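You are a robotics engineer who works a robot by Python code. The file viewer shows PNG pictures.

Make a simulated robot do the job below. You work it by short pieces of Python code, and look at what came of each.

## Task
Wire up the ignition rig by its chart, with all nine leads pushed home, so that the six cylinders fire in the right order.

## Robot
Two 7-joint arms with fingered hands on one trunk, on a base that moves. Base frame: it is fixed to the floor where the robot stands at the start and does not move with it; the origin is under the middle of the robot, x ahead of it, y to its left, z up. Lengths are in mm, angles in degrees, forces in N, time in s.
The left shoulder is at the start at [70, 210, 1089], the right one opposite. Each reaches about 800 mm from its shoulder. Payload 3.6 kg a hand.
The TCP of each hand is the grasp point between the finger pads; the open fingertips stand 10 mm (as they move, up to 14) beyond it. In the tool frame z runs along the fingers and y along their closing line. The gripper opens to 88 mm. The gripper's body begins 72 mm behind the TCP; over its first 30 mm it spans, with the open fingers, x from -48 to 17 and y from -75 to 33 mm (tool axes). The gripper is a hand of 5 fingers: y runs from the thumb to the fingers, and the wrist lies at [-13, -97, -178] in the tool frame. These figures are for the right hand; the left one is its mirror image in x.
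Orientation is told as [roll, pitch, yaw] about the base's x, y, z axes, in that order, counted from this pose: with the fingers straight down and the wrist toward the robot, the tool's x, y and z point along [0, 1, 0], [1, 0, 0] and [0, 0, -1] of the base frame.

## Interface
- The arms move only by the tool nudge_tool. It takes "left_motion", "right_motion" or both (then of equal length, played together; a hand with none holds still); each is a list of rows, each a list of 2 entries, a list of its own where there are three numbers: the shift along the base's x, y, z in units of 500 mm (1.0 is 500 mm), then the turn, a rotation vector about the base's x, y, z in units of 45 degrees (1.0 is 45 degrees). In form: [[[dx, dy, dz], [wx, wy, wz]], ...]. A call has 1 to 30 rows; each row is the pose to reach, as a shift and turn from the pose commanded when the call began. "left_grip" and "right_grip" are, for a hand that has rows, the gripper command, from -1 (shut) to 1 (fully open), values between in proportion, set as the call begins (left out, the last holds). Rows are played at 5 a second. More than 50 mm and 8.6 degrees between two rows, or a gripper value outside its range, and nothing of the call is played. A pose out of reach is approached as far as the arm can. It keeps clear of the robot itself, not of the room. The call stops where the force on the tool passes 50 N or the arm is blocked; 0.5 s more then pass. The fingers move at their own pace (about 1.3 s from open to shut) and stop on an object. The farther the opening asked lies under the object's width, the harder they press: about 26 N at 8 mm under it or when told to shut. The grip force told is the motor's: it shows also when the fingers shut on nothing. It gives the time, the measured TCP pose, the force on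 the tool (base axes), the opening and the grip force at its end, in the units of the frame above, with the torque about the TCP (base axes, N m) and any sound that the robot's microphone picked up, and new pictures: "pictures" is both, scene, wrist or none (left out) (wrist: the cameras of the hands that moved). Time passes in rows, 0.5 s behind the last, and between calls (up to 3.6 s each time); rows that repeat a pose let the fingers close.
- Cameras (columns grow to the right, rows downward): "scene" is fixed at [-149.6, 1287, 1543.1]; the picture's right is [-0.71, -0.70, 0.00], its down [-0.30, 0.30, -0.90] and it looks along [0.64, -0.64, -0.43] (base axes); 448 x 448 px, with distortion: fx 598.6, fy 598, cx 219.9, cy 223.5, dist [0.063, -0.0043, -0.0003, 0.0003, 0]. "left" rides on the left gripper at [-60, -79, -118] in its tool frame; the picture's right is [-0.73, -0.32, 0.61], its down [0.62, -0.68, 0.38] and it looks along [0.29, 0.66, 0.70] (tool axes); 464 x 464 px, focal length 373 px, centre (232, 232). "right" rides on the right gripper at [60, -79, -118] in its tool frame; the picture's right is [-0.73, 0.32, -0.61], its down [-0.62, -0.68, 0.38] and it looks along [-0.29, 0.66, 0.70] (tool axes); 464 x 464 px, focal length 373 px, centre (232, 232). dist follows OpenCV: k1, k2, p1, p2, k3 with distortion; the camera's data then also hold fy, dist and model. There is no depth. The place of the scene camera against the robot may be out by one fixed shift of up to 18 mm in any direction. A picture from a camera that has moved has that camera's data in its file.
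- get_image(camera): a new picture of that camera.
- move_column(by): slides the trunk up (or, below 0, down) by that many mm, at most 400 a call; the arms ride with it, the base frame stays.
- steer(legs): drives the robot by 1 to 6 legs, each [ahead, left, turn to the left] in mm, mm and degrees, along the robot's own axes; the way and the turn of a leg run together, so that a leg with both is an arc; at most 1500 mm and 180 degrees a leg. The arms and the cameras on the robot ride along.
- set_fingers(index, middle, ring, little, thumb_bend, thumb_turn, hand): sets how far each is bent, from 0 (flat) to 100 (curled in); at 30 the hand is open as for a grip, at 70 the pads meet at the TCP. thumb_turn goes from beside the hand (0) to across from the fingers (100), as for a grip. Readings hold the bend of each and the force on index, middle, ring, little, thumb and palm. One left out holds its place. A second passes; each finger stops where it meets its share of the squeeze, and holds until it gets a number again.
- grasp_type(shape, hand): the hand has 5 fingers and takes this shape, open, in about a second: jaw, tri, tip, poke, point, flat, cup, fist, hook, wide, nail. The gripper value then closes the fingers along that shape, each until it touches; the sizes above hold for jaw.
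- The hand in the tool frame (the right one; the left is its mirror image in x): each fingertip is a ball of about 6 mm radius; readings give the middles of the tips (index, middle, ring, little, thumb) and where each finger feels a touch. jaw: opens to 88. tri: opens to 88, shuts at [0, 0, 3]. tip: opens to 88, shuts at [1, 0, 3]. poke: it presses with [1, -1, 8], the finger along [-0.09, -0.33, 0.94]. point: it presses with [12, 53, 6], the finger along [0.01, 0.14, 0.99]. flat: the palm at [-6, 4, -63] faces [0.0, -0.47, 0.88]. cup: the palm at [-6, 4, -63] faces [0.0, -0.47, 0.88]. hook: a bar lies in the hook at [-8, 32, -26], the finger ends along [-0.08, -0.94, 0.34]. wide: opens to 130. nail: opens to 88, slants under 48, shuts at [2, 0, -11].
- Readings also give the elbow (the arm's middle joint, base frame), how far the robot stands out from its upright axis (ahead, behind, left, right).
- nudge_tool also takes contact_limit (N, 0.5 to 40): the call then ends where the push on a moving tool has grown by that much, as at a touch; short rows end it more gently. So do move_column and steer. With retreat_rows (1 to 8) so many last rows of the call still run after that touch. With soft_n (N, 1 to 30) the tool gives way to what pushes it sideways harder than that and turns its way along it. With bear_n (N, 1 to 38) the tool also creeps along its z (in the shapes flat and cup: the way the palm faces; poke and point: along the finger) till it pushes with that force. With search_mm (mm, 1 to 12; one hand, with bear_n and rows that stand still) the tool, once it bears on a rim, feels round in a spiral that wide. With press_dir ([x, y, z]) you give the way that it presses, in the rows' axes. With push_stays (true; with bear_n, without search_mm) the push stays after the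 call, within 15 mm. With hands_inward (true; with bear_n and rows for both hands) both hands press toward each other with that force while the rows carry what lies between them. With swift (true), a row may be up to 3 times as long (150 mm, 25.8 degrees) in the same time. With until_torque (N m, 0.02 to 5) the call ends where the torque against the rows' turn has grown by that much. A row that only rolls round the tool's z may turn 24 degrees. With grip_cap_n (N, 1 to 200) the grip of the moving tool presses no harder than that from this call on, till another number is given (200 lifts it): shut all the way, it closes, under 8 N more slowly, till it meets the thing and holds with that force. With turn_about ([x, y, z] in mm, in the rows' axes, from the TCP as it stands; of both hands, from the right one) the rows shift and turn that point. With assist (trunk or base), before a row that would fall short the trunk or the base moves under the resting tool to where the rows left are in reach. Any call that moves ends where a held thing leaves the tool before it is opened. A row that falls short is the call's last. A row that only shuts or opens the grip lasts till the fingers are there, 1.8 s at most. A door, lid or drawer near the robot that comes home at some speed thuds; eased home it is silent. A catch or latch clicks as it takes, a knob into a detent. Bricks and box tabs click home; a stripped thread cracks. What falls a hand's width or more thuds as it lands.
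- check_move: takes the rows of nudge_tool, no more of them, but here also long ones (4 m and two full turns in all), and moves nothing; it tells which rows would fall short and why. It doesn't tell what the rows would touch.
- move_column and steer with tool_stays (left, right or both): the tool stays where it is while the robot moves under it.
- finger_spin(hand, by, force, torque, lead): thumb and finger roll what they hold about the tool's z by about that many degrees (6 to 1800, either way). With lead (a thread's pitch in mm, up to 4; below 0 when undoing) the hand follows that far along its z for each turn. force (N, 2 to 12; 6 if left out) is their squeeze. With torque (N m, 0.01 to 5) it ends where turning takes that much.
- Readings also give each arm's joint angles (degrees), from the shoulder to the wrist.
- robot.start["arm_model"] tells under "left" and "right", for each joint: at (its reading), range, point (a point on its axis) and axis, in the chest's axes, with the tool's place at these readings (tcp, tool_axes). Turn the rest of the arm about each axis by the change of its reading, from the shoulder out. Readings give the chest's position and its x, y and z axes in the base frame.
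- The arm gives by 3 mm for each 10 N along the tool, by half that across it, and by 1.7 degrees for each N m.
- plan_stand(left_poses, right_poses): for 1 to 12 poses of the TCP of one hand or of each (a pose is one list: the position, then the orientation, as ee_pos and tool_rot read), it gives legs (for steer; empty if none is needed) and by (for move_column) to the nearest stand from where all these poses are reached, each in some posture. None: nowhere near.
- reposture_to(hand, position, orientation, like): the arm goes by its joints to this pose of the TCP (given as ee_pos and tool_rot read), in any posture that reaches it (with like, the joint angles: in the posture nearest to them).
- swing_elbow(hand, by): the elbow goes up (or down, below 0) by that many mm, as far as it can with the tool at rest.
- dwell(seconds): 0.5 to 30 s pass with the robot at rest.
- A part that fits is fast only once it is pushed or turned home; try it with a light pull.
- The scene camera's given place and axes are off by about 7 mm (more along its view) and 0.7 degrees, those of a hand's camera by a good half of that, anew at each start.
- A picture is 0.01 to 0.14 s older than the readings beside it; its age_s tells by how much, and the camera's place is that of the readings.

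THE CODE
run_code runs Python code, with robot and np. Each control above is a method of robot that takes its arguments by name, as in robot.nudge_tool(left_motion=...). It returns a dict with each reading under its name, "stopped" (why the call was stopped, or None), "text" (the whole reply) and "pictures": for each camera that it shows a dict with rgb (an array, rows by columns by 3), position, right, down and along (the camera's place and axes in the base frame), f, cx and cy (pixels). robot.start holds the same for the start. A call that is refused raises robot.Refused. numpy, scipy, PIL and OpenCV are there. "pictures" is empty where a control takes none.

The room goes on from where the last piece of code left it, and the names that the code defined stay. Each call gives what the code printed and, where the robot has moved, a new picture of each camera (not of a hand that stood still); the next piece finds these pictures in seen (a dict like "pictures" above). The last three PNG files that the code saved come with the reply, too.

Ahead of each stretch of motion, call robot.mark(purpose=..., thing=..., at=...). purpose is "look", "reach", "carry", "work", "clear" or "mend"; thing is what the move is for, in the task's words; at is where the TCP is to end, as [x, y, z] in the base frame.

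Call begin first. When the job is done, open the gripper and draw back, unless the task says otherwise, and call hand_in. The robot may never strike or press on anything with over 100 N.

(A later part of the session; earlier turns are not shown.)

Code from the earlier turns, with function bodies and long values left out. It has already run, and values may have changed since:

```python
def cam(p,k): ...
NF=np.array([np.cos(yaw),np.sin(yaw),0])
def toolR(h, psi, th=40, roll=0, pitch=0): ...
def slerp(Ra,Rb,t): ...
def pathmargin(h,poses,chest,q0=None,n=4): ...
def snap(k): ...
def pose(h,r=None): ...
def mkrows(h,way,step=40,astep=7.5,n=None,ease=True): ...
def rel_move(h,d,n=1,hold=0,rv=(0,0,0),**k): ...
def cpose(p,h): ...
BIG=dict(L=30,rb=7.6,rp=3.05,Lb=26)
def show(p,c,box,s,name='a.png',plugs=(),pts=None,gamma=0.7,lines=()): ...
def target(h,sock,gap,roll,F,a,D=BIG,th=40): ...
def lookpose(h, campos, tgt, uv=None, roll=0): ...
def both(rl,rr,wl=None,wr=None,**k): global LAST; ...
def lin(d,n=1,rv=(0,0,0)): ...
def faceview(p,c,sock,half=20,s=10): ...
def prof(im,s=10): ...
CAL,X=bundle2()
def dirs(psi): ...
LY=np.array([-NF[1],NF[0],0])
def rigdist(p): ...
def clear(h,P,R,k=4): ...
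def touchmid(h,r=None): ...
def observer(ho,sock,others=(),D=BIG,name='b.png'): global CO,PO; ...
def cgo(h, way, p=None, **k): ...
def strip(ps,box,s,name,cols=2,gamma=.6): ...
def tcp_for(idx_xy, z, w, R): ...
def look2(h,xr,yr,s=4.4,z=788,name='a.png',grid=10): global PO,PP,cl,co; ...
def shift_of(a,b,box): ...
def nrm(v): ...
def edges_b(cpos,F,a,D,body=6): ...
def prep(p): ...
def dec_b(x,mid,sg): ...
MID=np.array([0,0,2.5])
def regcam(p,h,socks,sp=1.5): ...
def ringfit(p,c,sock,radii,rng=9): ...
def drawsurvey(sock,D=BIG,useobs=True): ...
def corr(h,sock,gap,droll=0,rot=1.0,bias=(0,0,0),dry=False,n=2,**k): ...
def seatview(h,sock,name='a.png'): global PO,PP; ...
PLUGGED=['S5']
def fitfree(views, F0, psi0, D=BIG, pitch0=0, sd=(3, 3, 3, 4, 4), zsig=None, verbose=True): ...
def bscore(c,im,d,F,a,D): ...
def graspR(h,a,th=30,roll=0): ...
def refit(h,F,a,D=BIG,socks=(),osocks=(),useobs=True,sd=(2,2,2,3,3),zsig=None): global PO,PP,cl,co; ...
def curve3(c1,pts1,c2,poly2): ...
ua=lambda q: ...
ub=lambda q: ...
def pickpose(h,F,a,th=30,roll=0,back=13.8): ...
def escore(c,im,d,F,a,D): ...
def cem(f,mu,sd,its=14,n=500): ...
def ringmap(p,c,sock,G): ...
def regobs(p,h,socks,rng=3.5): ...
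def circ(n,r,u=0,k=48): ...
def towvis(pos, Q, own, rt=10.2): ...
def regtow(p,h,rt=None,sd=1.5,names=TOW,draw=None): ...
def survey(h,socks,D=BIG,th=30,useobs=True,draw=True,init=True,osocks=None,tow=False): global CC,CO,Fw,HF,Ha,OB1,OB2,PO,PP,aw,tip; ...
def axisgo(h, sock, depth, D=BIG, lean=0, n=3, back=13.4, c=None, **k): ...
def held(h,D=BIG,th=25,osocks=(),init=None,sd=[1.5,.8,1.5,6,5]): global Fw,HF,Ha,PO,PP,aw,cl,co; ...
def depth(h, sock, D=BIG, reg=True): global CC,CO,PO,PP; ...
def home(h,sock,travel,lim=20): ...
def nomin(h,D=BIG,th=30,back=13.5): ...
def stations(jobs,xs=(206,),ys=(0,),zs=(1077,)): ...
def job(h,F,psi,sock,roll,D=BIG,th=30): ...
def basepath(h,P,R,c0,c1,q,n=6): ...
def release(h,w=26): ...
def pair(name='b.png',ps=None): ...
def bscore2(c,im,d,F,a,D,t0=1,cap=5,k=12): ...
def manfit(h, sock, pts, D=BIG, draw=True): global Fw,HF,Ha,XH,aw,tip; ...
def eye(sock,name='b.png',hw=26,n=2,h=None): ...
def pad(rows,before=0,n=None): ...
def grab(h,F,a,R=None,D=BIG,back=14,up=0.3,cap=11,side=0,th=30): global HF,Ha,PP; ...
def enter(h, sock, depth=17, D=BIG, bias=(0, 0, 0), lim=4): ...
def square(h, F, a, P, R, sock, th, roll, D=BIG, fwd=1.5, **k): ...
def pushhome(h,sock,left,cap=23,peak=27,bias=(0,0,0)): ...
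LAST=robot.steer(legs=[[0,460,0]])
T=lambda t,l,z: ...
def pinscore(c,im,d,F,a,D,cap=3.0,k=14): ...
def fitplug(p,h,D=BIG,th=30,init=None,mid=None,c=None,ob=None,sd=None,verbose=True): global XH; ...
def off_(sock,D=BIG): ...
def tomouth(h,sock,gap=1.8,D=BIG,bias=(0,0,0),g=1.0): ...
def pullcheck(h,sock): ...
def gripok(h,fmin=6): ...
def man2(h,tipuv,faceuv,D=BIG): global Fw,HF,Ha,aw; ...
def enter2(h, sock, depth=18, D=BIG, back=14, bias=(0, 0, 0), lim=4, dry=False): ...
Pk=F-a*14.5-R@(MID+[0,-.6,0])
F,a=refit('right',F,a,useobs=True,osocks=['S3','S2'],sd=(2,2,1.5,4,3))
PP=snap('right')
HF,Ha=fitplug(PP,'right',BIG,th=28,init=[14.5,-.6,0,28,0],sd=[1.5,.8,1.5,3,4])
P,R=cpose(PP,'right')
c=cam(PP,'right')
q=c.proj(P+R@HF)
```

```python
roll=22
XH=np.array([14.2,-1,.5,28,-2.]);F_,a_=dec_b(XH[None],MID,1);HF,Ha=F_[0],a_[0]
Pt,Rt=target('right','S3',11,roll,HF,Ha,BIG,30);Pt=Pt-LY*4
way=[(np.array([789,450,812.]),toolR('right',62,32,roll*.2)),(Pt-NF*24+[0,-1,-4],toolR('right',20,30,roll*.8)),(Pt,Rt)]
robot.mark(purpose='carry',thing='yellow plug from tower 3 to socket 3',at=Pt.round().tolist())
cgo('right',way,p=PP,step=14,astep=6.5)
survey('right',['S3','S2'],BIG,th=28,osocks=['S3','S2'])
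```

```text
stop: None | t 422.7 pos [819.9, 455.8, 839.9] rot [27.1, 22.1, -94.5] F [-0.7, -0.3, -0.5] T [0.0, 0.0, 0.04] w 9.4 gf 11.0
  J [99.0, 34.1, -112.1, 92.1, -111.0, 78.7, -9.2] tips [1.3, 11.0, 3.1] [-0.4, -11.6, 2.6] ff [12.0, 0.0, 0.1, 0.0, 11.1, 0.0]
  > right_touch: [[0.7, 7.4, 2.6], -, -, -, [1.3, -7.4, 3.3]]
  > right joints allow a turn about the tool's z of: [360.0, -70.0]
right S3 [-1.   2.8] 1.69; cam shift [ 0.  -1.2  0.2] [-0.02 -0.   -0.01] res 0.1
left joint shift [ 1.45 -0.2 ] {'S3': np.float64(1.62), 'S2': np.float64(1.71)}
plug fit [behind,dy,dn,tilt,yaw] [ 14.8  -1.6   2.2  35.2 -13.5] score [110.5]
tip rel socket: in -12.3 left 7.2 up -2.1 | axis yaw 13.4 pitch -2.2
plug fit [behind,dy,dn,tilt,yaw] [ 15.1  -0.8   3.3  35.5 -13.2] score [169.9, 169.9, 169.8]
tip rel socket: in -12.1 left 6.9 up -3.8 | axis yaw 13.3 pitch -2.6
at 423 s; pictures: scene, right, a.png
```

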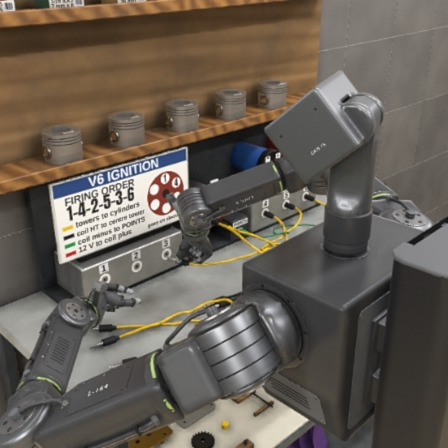

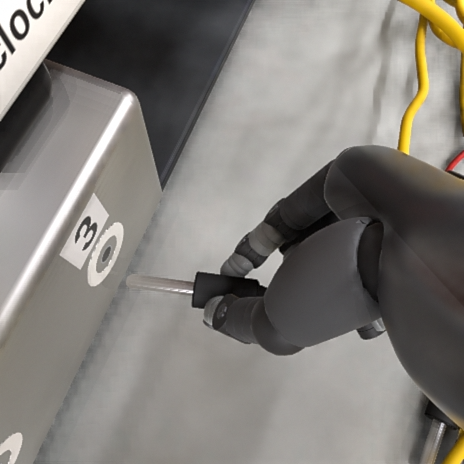

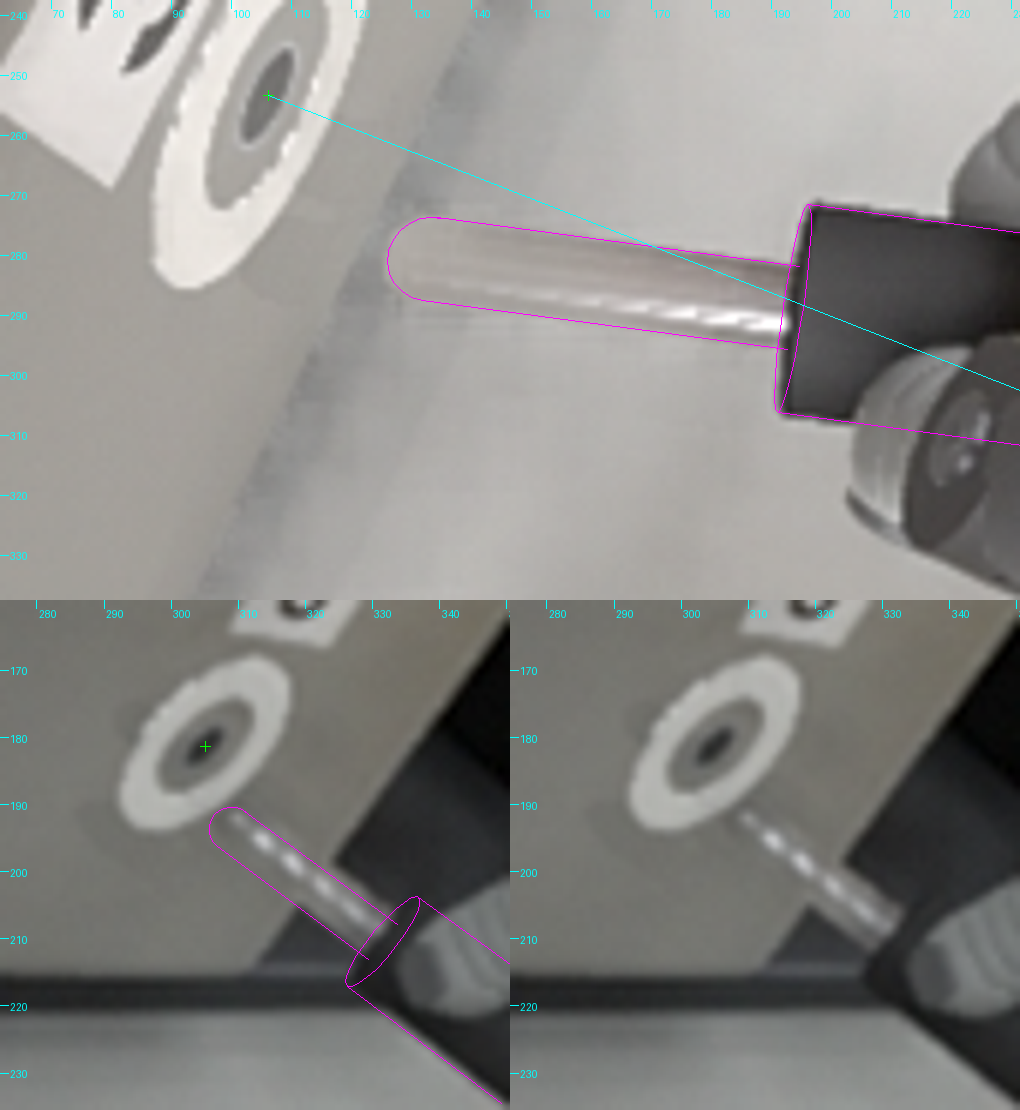

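```python
robot.mark(purpose='work',thing='push the yellow plug into socket 3',at=(X['S3']-NF*26).round().tolist())
tomouth('right','S3',1.6,bias=(0,0,-.4))
survey('right',['S3','S2'],BIG,th=34,osocks=['S3','S2'])
```

```text
stop: None | t 423.6 pos [832.1, 448.4, 845.6] rot [27.1, 22.1, -94.3] F [-0.5, -0.5, 1.6] T [-0.03, -0.01, 0.06] w 9.4 gf 10.8
  J [102.3, 32.9, -116.6, 89.5, -107.7, 75.2, -10.9] tips [1.3, 11.0, 3.1] [1.4, -10.7, 1.8] ff [11.6, 0.1, 0.1, 0.0, 10.8, 0.0]
  > right_touch: [[0.9, 7.8, 3.3], -, -, -, [1.0, -7.4, 3.2]]
  > right joints allow a turn about the tool's z of: [360.0, -70.0]
right S3 [1.1 0.4] 1.38; cam shift [ 0.5 -0.   0.1] [-0.   -0.01  0.  ] res 0.0
left joint shift [ 1.35 -0.25] {'S3': np.float64(1.47), 'S2': np.float64(1.78)}
plug fit [behind,dy,dn,tilt,yaw] [ 15.3  -1.7   1.8  30.  -13.7] score [109.3]
tip rel socket: in -0.5 left -0.8 up 4.6 | axis yaw 11.8 pitch 2.6
plug fit [behind,dy,dn,tilt,yaw] [ 15.4  -1.4   2.3  29.7 -13.9] score [162.9, 162.9, 162.9]
tip rel socket: in -0.4 left -0.9 up 4.3 | axis yaw 11.8 pitch 2.9
at 424 s; pictures: scene, right, a.png
```

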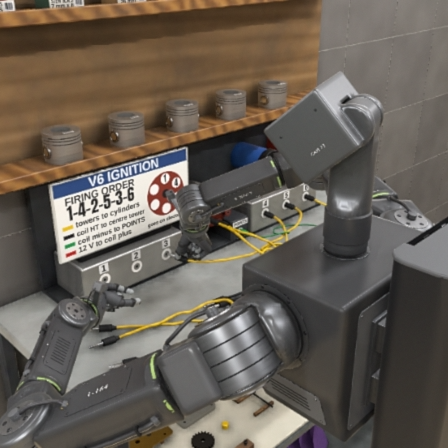

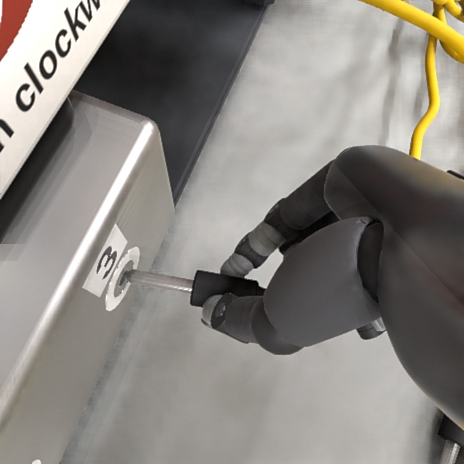

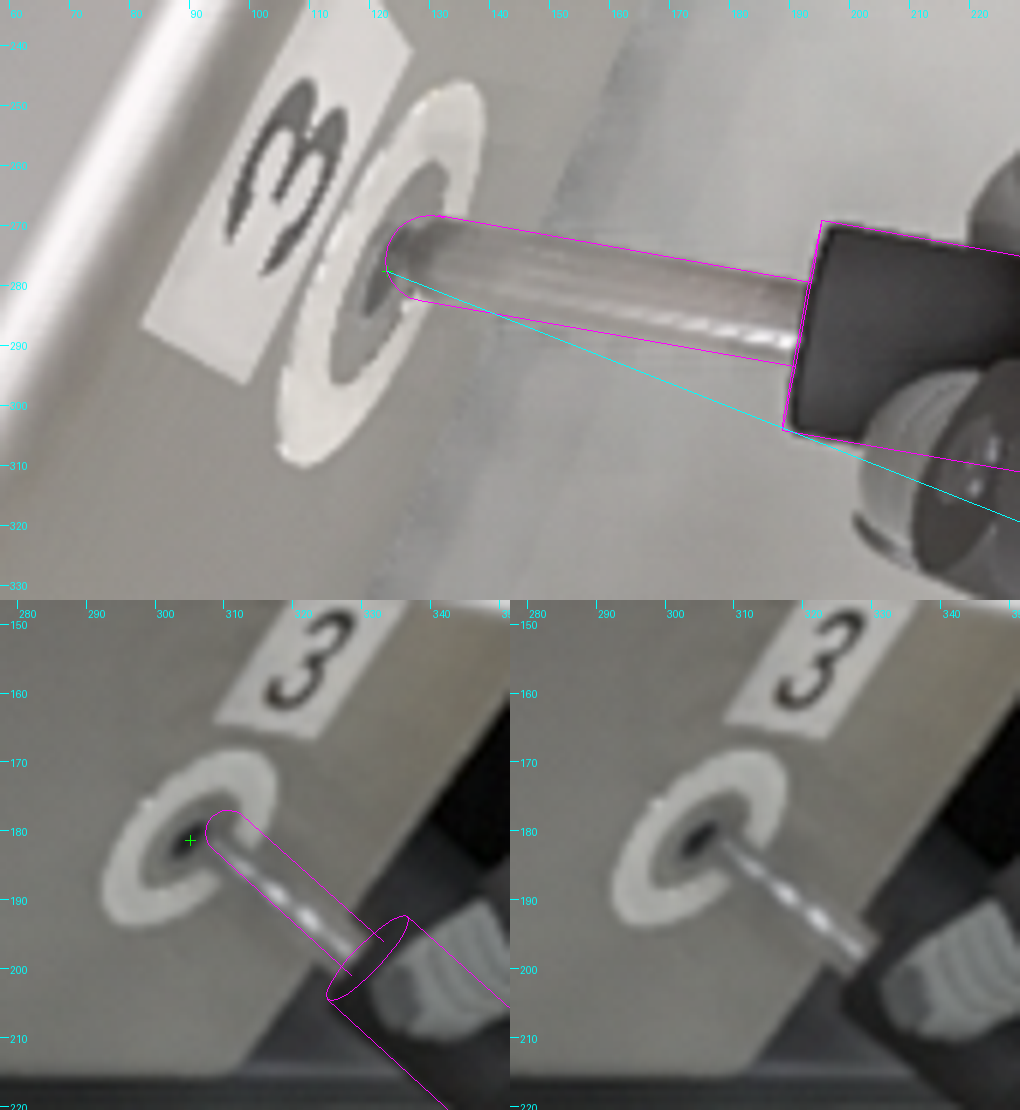

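```python
manfit('right','S3',[(311.5,184.6),(320.5,191.2),(329.3,197.8)],BIG)
eye('S3')
```

```text
manual fit [ 14.9  -2.2   1.2  34.8 -10.1] 110.8
tip rel socket: in -0.8 left -1.9 up 0.9 | axis yaw 10.3 pitch -3.1
at 424 s; pictures: a.png, b.png
```

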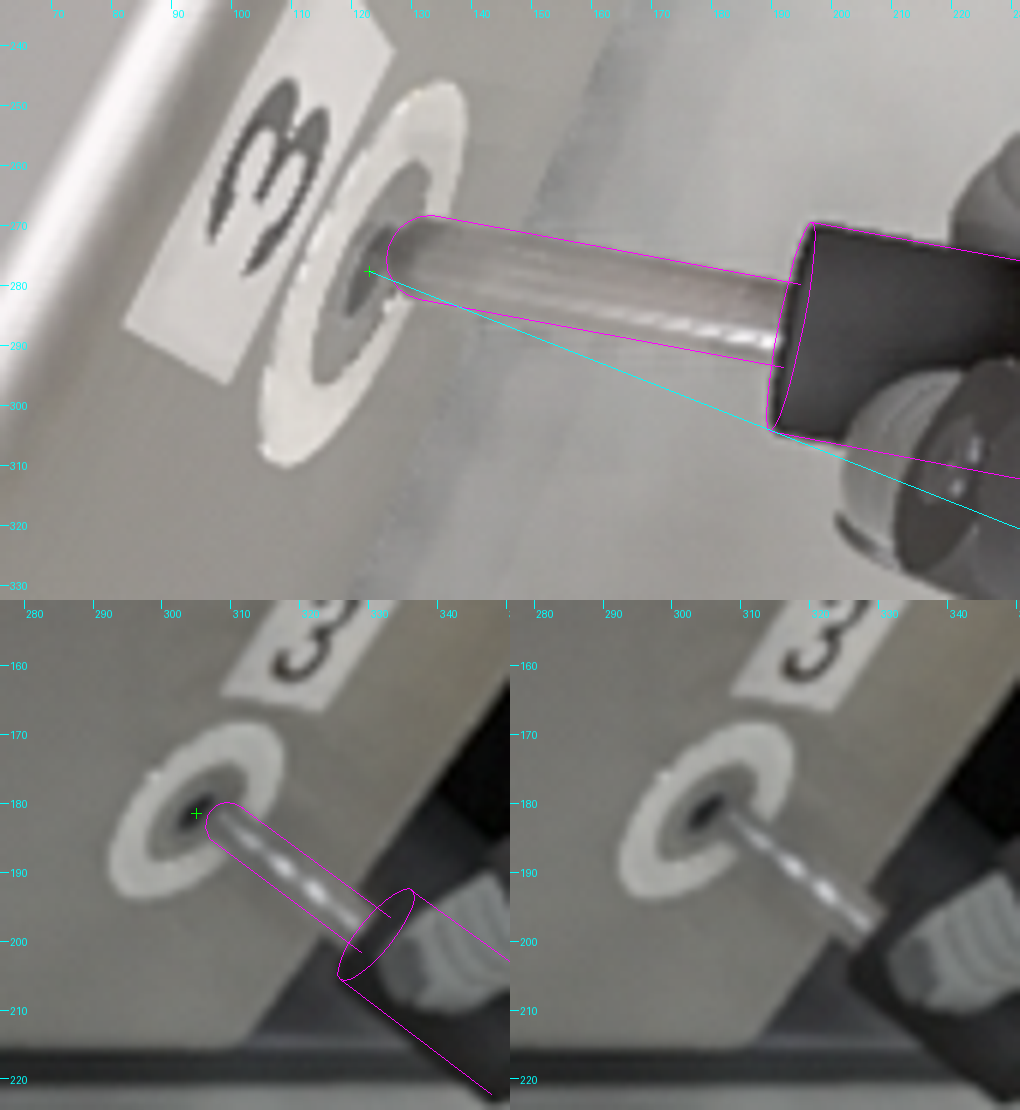

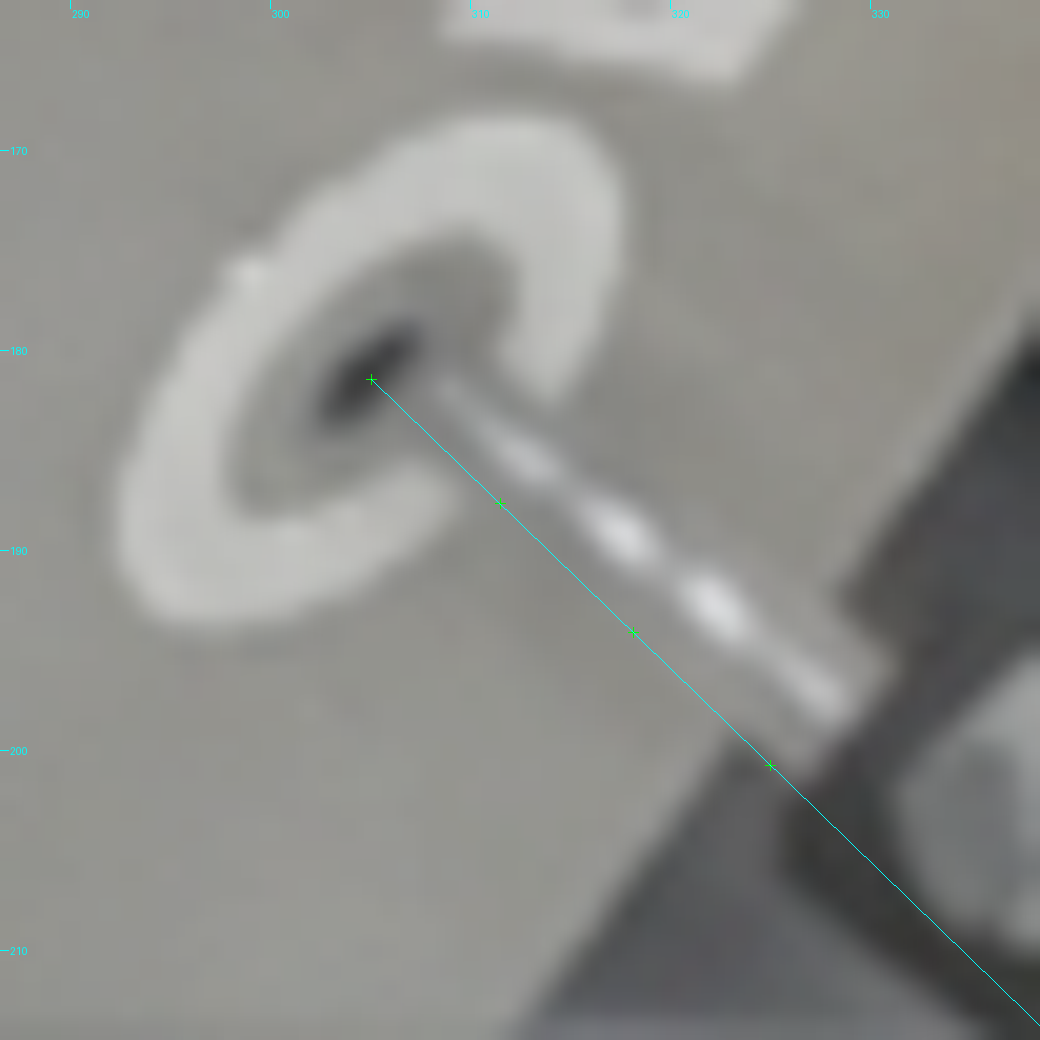

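```python
enter2('right','S3',19,back=15,lim=6)
F,a,P,R=depth('right','S3',BIG,d0=15,sd=5)
```

```text
stop: stopped in row 8 (right hand): the force on the tool changed by as much as was asked; the commanded pose now lies on the row's line, as far along as the tool got | t 426.0 pos [842.6, 456.8, 842.0] rot [27.1, 22.0, -94.9] F [-0.2, -1.3, 0.7] T [0.0, 0.0, 0.05] w 9.3 gf 11.1
  J [105.3, 27.8, -123.0, 85.1, -102.7, 70.7, -10.5] tips [0.9, 11.3, 4.4] [3.0, -9.9, 1.9] ff [11.0, 0.0, 0.0, 0.1, 9.7, 0.0]
  > right_touch: [[1.4, 9.5, 2.9], -, -, -, [2.5, -5.2, 2.6]]
  > right joints allow a turn about the tool's z of: [360.0, -70.0]
  > stopped in row 8 (right hand): the force on the tool changed by as much as was asked; the commanded pose now lies on the row's line, as far along as the tool got
left joint shift [ 1.4 -0.4] {'S3': np.float64(1.27)}
right S3 [-2.7  1.4] 1.15; cam shift [-0.8 -0.9  0. ] [-0.01  0.01 -0.01] res 0.1
depth 12.6 yaw 3.0 pitch 1.8
body centre in tool [ 1.1 -0.8  5.1] axis [ 0.88 -0.1   0.46]
at 426 s; pictures: scene, right, a.png
```

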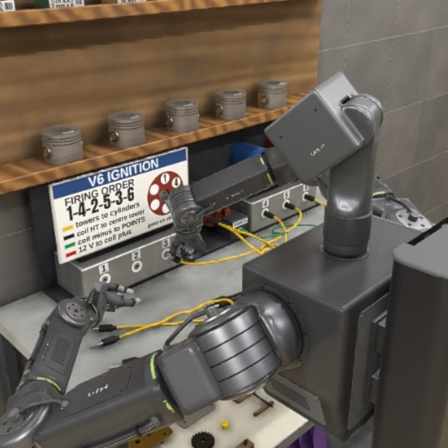

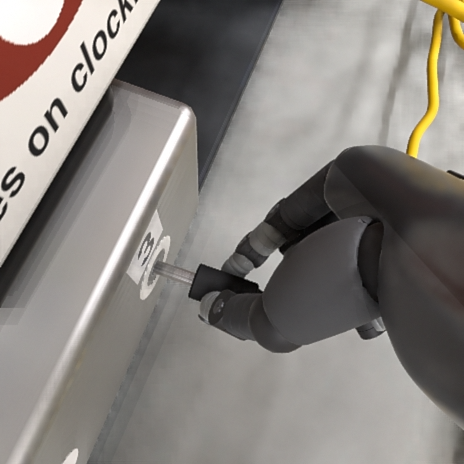

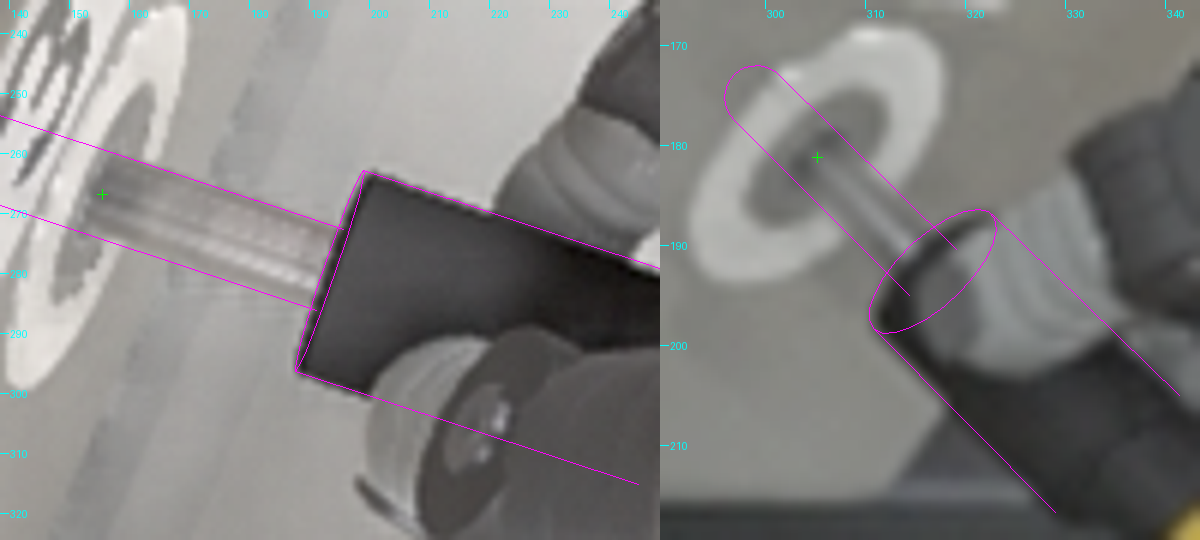

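```python
M=P+R@MID;t=(M-F)@a;B=F+a*t;e=B-X['S3'];off=-(e-NF*(e@NF));print(off,t)
nn=R[:,2]-NF*(R[:,2]@NF);nn=nrm(nn)
rel_move('right',off*1.3+nn*1.0+NF*4,n=2,contact_limit=9)
f=max(-(np.array(LAST['right_wrist_force'])@NF),0);print(f)
ok=pushhome('right','S3',14.5,cap=20);print(ok,[l for l in LAST['text'].split('\n') if 'heard' in l])
```

```text
[0.07304552 1.75477216 1.02480294] -15.734339849879655
stop: None | t 426.8 pos [845.1, 459.3, 840.4] rot [26.9, 22.1, -95.0] F [-5.9, -3.2, 1.8] T [-0.01, 0.01, 0.0] w 9.7 gf 10.9
  J [104.9, 27.2, -122.8, 84.0, -102.3, 70.8, -11.0] tips [0.9, 11.3, 4.4] [2.7, -10.2, 2.1] ff [12.5, 0.0, 0.0, 0.0, 9.4, 0.0]
  > right_touch: [[1.0, 9.4, 2.8], -, -, -, [2.1, -5.9, 3.0]]
  > right joints allow a turn about the tool's z of: [360.0, -70.0]
5.76180444979908
stop: None | t 429.0 pos [865.6, 457.9, 842.0] rot [26.6, 22.0, -95.1] F [-12.9, -2.7, 1.7] T [0.02, 0.04, -0.07] w 9.2 gf 19.8
  J [103.2, 24.8, -121.9, 76.9, -100.7, 70.3, -15.6] tips [-0.8, 11.6, 3.5] [-0.8, -8.9, 1.9] ff [20.6, 0.0, 0.1, 0.0, 18.6, 0.1]
  > right_touch: [[0.3, 9.0, 3.0], -, -, -, [-1.8, -6.1, 2.0]]
  > right joints allow a turn about the tool's z of: [220.0, -70.0]
False []
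at 429 s; pictures: scene, right, a.png
```

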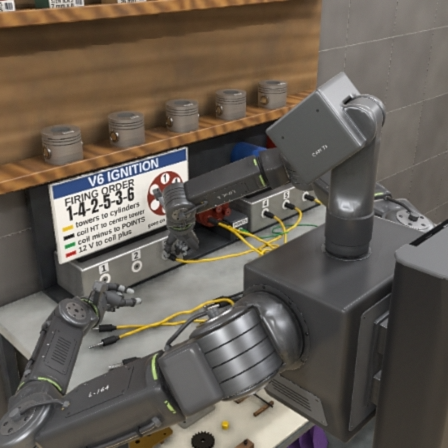

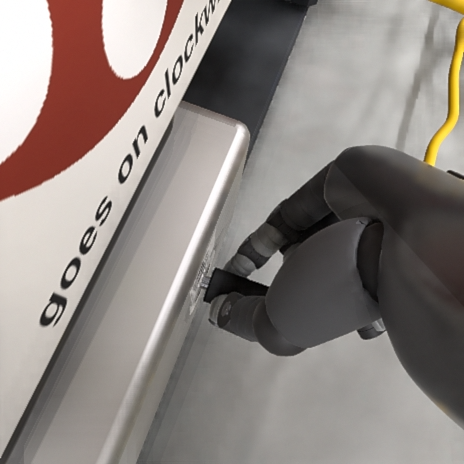

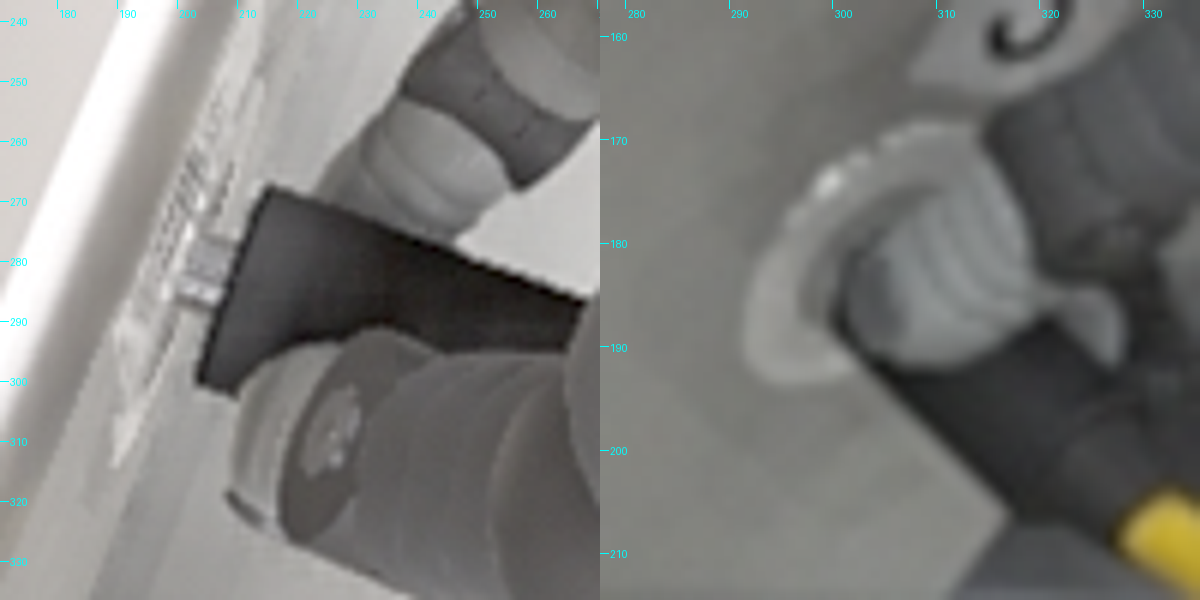

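```python
ok=pushhome('right','S3',3.5,cap=23,peak=26);print(ok,[l for l in LAST['text'].split('\n') if 'heard' in l])
```

```text
stop: None | t 430.7 pos [869.6, 457.7, 842.5] rot [26.5, 22.0, -95.2] F [-20.7, -2.6, 1.0] T [0.03, 0.11, -0.16] w 9.3 gf 22.8
  J [102.4, 23.8, -121.5, 74.2, -99.9, 70.3, -17.2] tips [-0.8, 11.6, 3.5] [-3.1, -8.1, 0.8] ff [23.8, 0.0, 0.0, 0.0, 21.9, 0.1]
  > right_touch: [[-0.1, 9.9, 3.4], -, -, -, [-2.7, -5.5, 0.6]]
  > right joints allow a turn about the tool's z of: [60.0, -70.0]
  > heard: snap
True ['heard: snap']
at 431 s; pictures: scene, right, a.png
```

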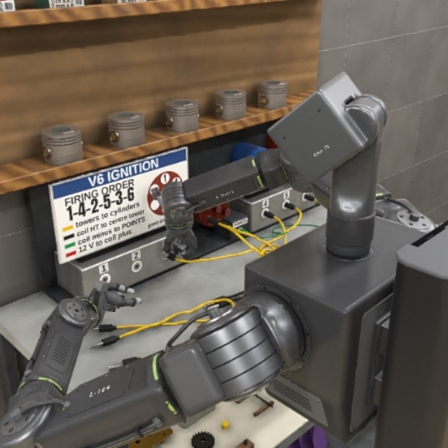

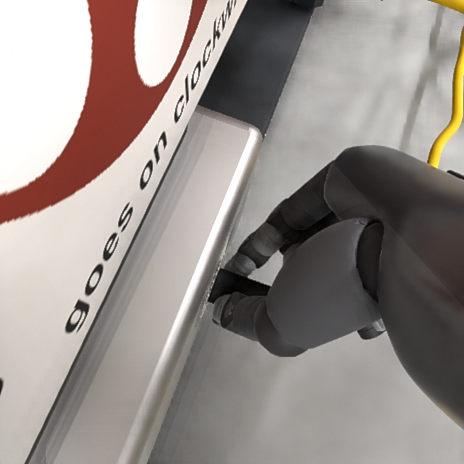

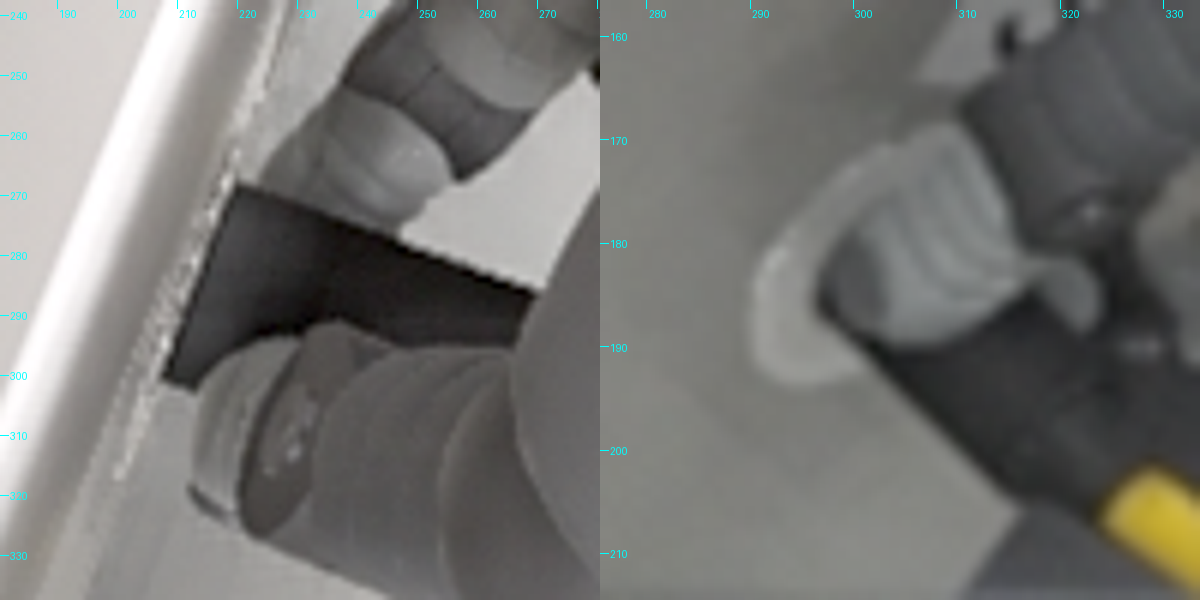

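```python
pullcheck('right','S3')
seatview('right','S3')
```

```text
pull 6.4 N False [866.0, 457.8, 840.8] []
at 432 s; pictures: scene, right, a.png
```

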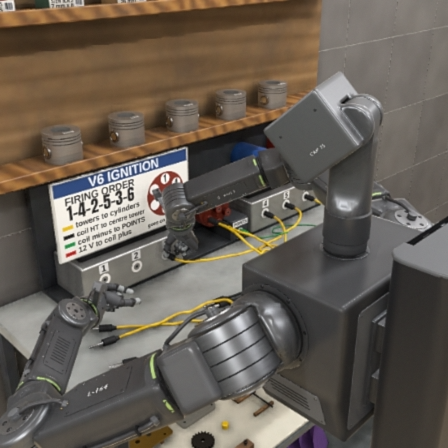

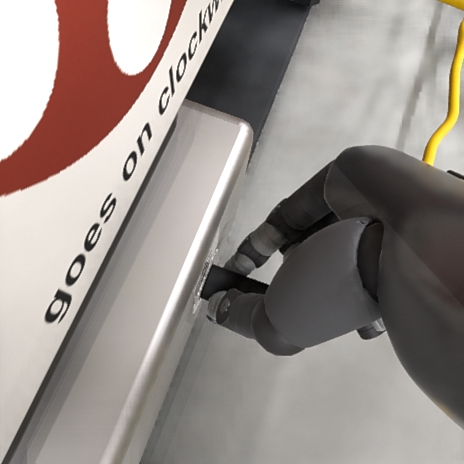

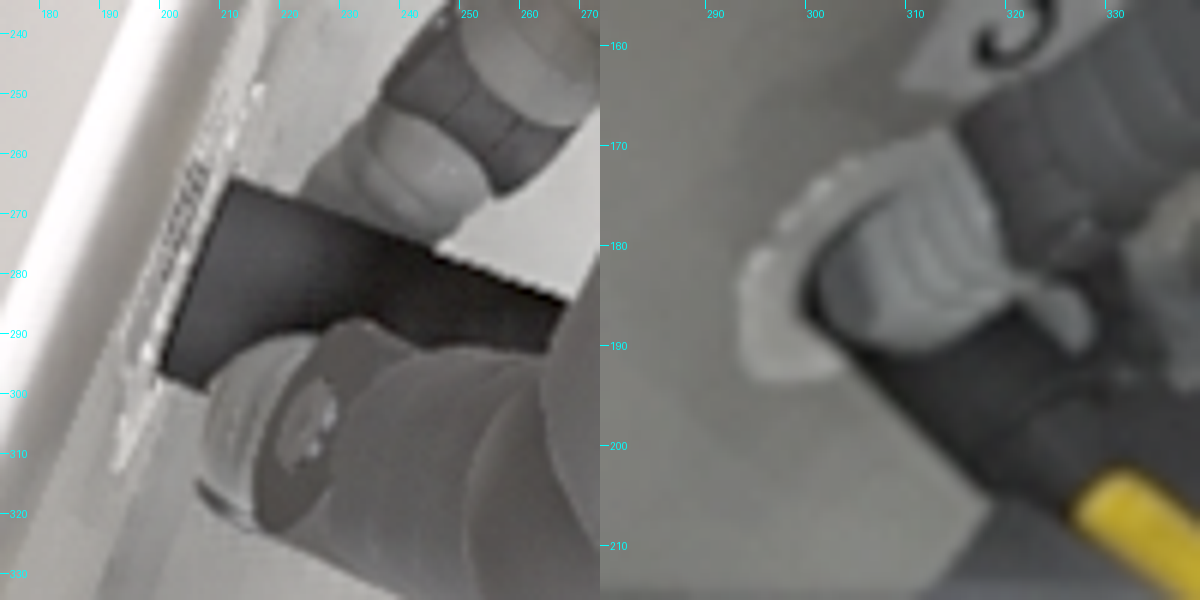

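```python
PLUGGED.append('S3')
chest=np.array(LAST['chest position'])
FB2=np.array([751,748,788.2]);aB2=dirs(76)[0]
Pk,Rk=pickpose('right',FB2,aB2,30)
P,R=pose('right')
wr=[(P-R[:,2]*35-NF*8,R),(np.array([780,540,885.]),toolR('right',35,30,10)),(np.array([748,680,850.]),toolR('right',70,30,0)),(Pk+[0,0,22],Rk)]
print([(round(m),q.tolist()) for m,q in pathmargin('right',[(P,R)]+wr,chest,q0=LAST['right_joint angles'])])
Pl,Rl=pose('left')
for cp in ([640,990,1010],[600,960,1000],[680,1000,1020]):
  for roll in (0,15):
    Pq,Rq=lookpose('left',np.array(cp,float),[745,700,790],roll=roll)
    print(cp,roll,Pq.round(),[(round(m),q.tolist()) for m,q in pathmargin('left',[(Pl,Rl),(Pq,Rq)],chest,q0=LAST['left_joint angles'])][1:])
for cp in ([740,600,1010],[720,590,990]):
  for roll in (0,15,30):
    Pq,Rq=lookpose('left',np.array(cp,float),X['T2']-NF*10,roll=roll)
    print(cp,roll,Pq.round(),[(round(m),q.tolist()) for m,q in pathmargin('left',[(Pl,Rl),(Pq,Rq)],chest,q0=LAST['left_joint angles'])][1:],clear('left',Pq,Rq,2))
for roll in (25,35,45,55,65):
    Pt,Rt=target('right','T2',12,roll,*nomin('right'),BIG,30)
    print(roll,clear('right',Pt+NF*45,Rt),[(round(m),q.tolist()) for m,q in pathmargin('right',[(Pk,Rk),(Pt,Rt),(Pt+NF*45,Rt)],chest,q0=LAST['right_joint angles'])][1:])
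```

```text
[(10, [102.0, 25.0, -120.0, 77.0, -102.0, 71.0, -15.0]), (9, [109.0, 29.0, -123.0, 87.0, -100.0, 72.0, -12.0]), (12, [112.0, 30.0, -121.0, 109.0, -119.0, 69.0, -25.0]), (18, [100.0, 19.0, -114.0, 108.0, -139.0, 63.0, -40.0]), (21, [92.0, 12.0, -112.0, 99.0, -143.0, 59.0, -45.0])]
[640, 990, 1010] 0 [667. 905. 884.] [(19, [17.0, 69.0, -17.0, 100.0, 121.0, -62.0, 25.0])]
[640, 990, 1010] 15 [679. 909. 885.] [(17, [26.0, 68.0, -24.0, 96.0, 122.0, -64.0, 10.0])]
[600, 960, 1000] 0 [641. 880. 875.] [(29, [-8.0, 72.0, 1.0, 115.0, 113.0, -47.0, 37.0])]
[600, 960, 1000] 15 [652. 886. 875.] [(30, [2.0, 70.0, -5.0, 111.0, 113.0, -51.0, 22.0])]
[680, 1000, 1020] 0 [695. 915. 892.] [(11, [42.0, 67.0, -41.0, 87.0, 126.0, -70.0, 16.0])]
[680, 1000, 1020] 15 [708. 917. 893.] [(9, [50.0, 65.0, -47.0, 82.0, 127.0, -72.0, 1.0])]
[740, 600, 1010] 0 [776. 483. 916.] [(35, [54.0, 12.0, -55.0, 79.0, 83.0, -34.0, 56.0])] [(52, 'k3', 'bankL'), (55, 'k4', 'bankL')]
[740, 600, 1010] 15 [788. 487. 917.] [(33, [55.0, 10.0, -53.0, 74.0, 88.0, -37.0, 35.0])] [(36, 'k4', 'bankL'), (41, 'k3', 'bankL')]
[740, 600, 1010] 30 [801. 490. 921.] [(31, [57.0, 8.0, -51.0, 69.0, 91.0, -40.0, 16.0])] [(33, 'k4', 'bankL'), (39, 'pip4', 'bankL')]
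[720, 590, 990] 0 [764. 471. 902.] [(35, [50.0, 12.0, -57.0, 83.0, 74.0, -27.0, 64.0])] [(52, 'pip3', 'plugS3'), (54, 'pip2', 'plugS3')]
[720, 590, 990] 15 [777. 476. 903.] [(34, [52.0, 11.0, -55.0, 78.0, 81.0, -29.0, 41.0])] [(47, 'k4', 'bankL'), (48, 'k3', 'bankL')]
[720, 590, 990] 30 [789. 480. 907.] [(32, [53.0, 9.0, -53.0, 75.0, 86.0, -32.0, 21.0])] [(35, 'k4', 'bankL'), (44, 'k3', 'bankL')]
25 [(19, 'th2', 'tow'), (20, 'pip1', 'tow'), (25, 'th1', 'tow'), (29, 'pip2', 'tow')] [(10, [102.0, 63.0, -107.0, 92.0, -111.0, 71.0, -38.0]), (13, [100.0, 55.0, -107.0, 78.0, -108.0, 68.0, -43.0])]
35 [(19, 'th2', 'tow'), (22, 'pip1', 'tow'), (25, 'th1', 'tow'), (30, 'pip2', 'tow')] [(13, [97.0, 66.0, -100.0, 89.0, -103.0, 68.0, -43.0]), (16, [96.0, 57.0, -101.0, 75.0, -99.0, 65.0, -49.0])]
45 [(19, 'th2', 'tow'), (24, 'pip1', 'tow'), (27, 'th1', 'tow'), (31, 'pip2', 'tow')] [(16, [91.0, 68.0, -94.0, 85.0, -94.0, 65.0, -49.0]), (18, [93.0, 59.0, -96.0, 71.0, -90.0, 63.0, -55.0])]
55 [(19, 'th2', 'tow'), (23, 'pip1', 'pts'), (29, 'pip2', 'pts'), (29, 'th1', 'tow')] [(19, [86.0, 69.0, -88.0, 81.0, -84.0, 62.0, -55.0]), (19, [89.0, 59.0, -91.0, 66.0, -80.0, 62.0, -62.0])]
65 [(17, 'pip1', 'pts'), (20, 'th2', 'tow'), (26, 'pip2', 'pts'), (32, 'th1', 'tow')] [(20, [81.0, 69.0, -83.0, 76.0, -73.0, 61.0, -62.0]), (19, [85.0, 59.0, -88.0, 60.0, -68.0, 62.0, -69.0])]
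at 432 s; pictures: none, as the robot has not moved
```

```python
robot.mark(purpose='clear',thing='yellow plug in socket 3',at=wr[0][0].round().tolist())
release('right',24)
P,R=pose('right');wr[0]=(P-R[:,2]*35-NF*8,R)
Pq,Rq=lookpose('left',np.array([610,965,1010.]),[745,700,790],roll=8)
robot.mark(purpose='reach',thing='plug of the yellow lead for tower 2',at=(Pk+[0,0,22]).round().tolist())
rr=mkrows('right',wr,step=30,astep=7.5);rl=mkrows('left',[(np.array([725,730,880.]),slerp(pose('left')[1],Rq,.3)),(Pq,Rq)],step=32)
print(len(rr),len(rl))
both(rl,rr)
F,a=refit('right',FB2,aB2,useobs=False,sd=(5,5,1,6,2),zsig=.3)
PO=snap('left');pair()
```

```text
16 10
stop: None | t 437.7 pos [651.0, 889.6, 883.7] rot [-58.6, 12.4, -7.6] F [0.7, 0.2, 0.6] T [0.0, -0.03, -0.03] w 28.2 gf 0.1
  J [40.9, 84.9, -53.4, 111.4, 132.1, -39.7, 16.9] tips [-0.2, 19.5, 3.3] [0.0, -19.7, 2.4] ff [0.1, 0.0, 0.0, 0.0, 0.0, 0.0]
  > left joints allow a turn about the tool's z of: [80.0, -60.0]
  > right joints allow a turn about the tool's z of: [120.0, -30.0]
stop: None | t 437.7 pos [748.3, 732.7, 813.7] rot [29.7, 0.0, -13.7] F [-0.2, 1.1, 0.2] T [0.01, 0.02, 0.0] w 24.7 gf 0.2
  J [98.2, 10.2, -118.7, 99.9, -140.4, 55.0, -39.3] tips [-0.3, 19.2, 2.5] [-0.4, -18.8, 2.8] ff [0.0, 0.0, 0.0, 0.1, 0.0, 0.0]
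  > left joints allow a turn about the tool's z of: [80.0, -60.0]
  > right joints allow a turn about the tool's z of: [120.0, -30.0]
plug at [748.6 745.6 788.1  77.1  -0.4] score 98.8
body centre in tool [-13.3  -4.3  21.9] axis [ 0.86 -0.01  0.5 ]
at 438 s; pictures: scene, right, left, a.png, b.png
```

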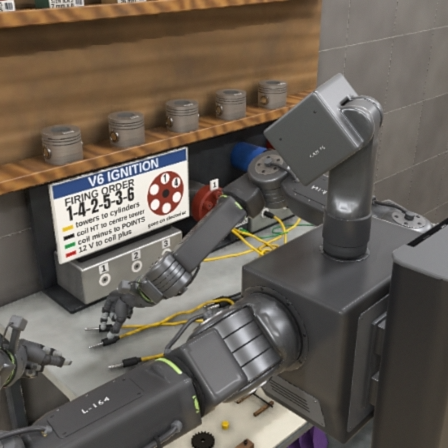

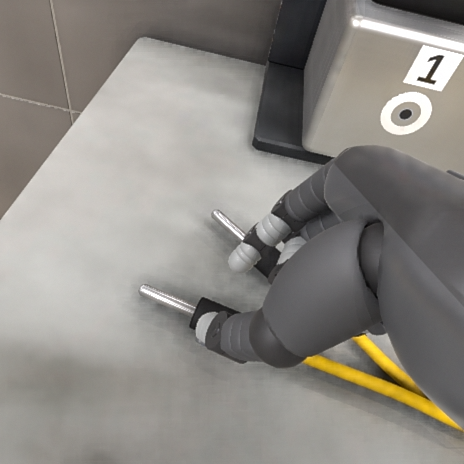

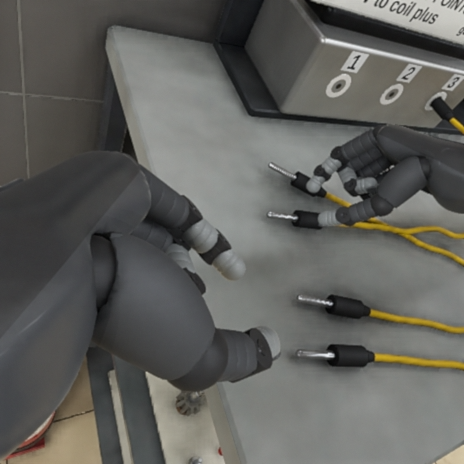

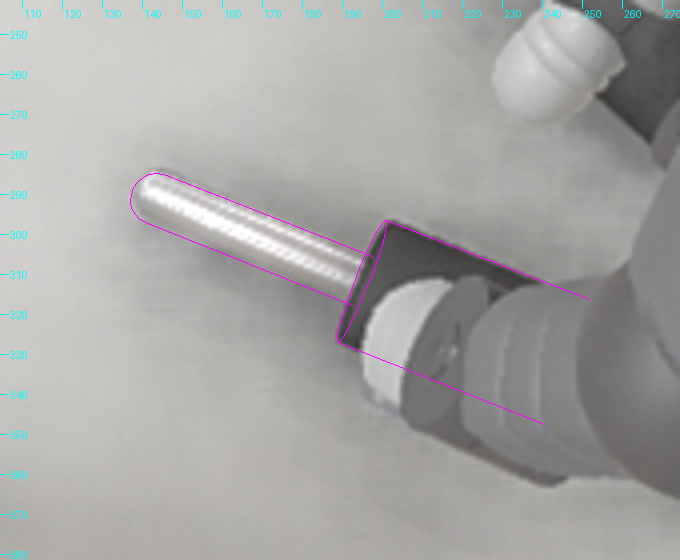

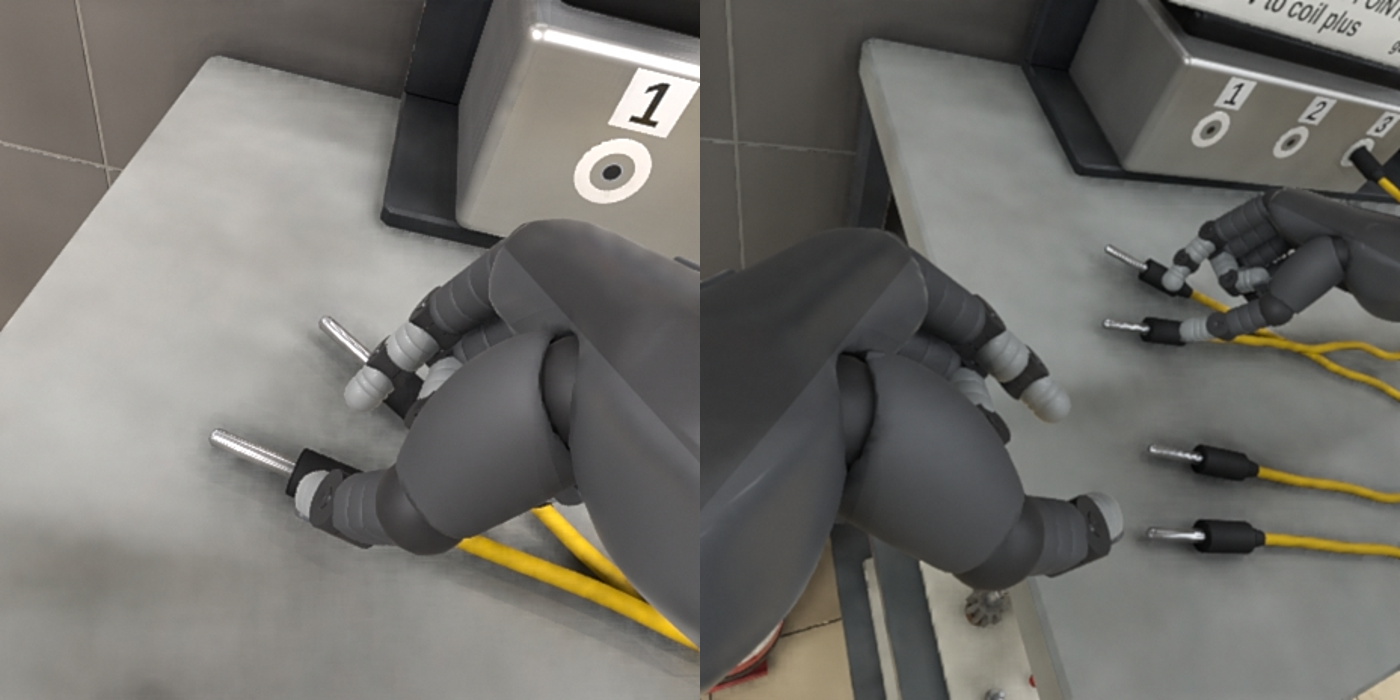

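```python
co=regobs(PO,'left',['S1','S2'])[0];q=co.proj(F)
_=show(PO,co,(q[0]-45,q[1]-55,q[0]+165,q[1]+50),6,'a.png',plugs=[(F,a,BIG)],gamma=.7)
print(PP['position'],cpose(PP,'right')[0])
```

```text
left joint shift [1.65 0.95] {'S1': np.float64(1.68), 'S2': np.float64(1.62)}
[671.  744.5 945.8] [749.77902873 732.08736352 813.8727811 ]
at 438 s; pictures: a.png
```

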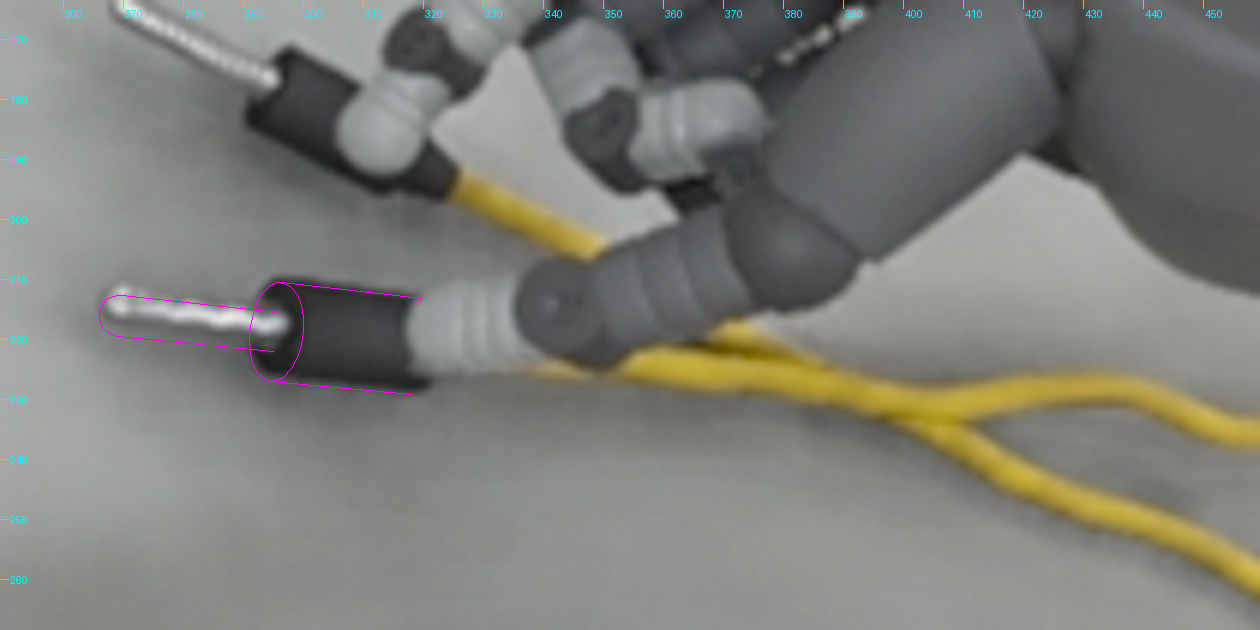

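```python
robot.mark(purpose='reach',thing='plug of the yellow lead for tower 2',at=(F-a*14.5+[0,0,3]).round().tolist())
grab('right',F,a,up=1.0,back=15,cap=11)
```

```text
down: True [743.1, 729.5, 790.7] [0.4, -0.2, 0.0] []
stop: None | t 441.2 pos [742.9, 729.0, 791.7] rot [29.7, -0.1, -13.1] F [-0.4, 0.2, 0.0] T [0.0, 0.01, -0.02] w 12.0 gf 11.0
  J [95.4, 10.4, -119.7, 99.8, -144.2, 54.9, -37.8] tips [1.9, 12.3, 3.2] [0.0, -10.4, 1.9] ff [8.9, 0.0, 0.0, 0.1, 8.9, 0.0]
  > right_touch: [[1.0, 9.0, 3.9], -, -, -, [0.0, -7.3, 3.7]]
  > right joints allow a turn about the tool's z of: [130.0, -20.0]
plug fit [behind,dy,dn,tilt,yaw] [16.2 -1.1  1.3 32.2 -1.7] score [101.9]
at 441 s; pictures: scene, right, a.png
```

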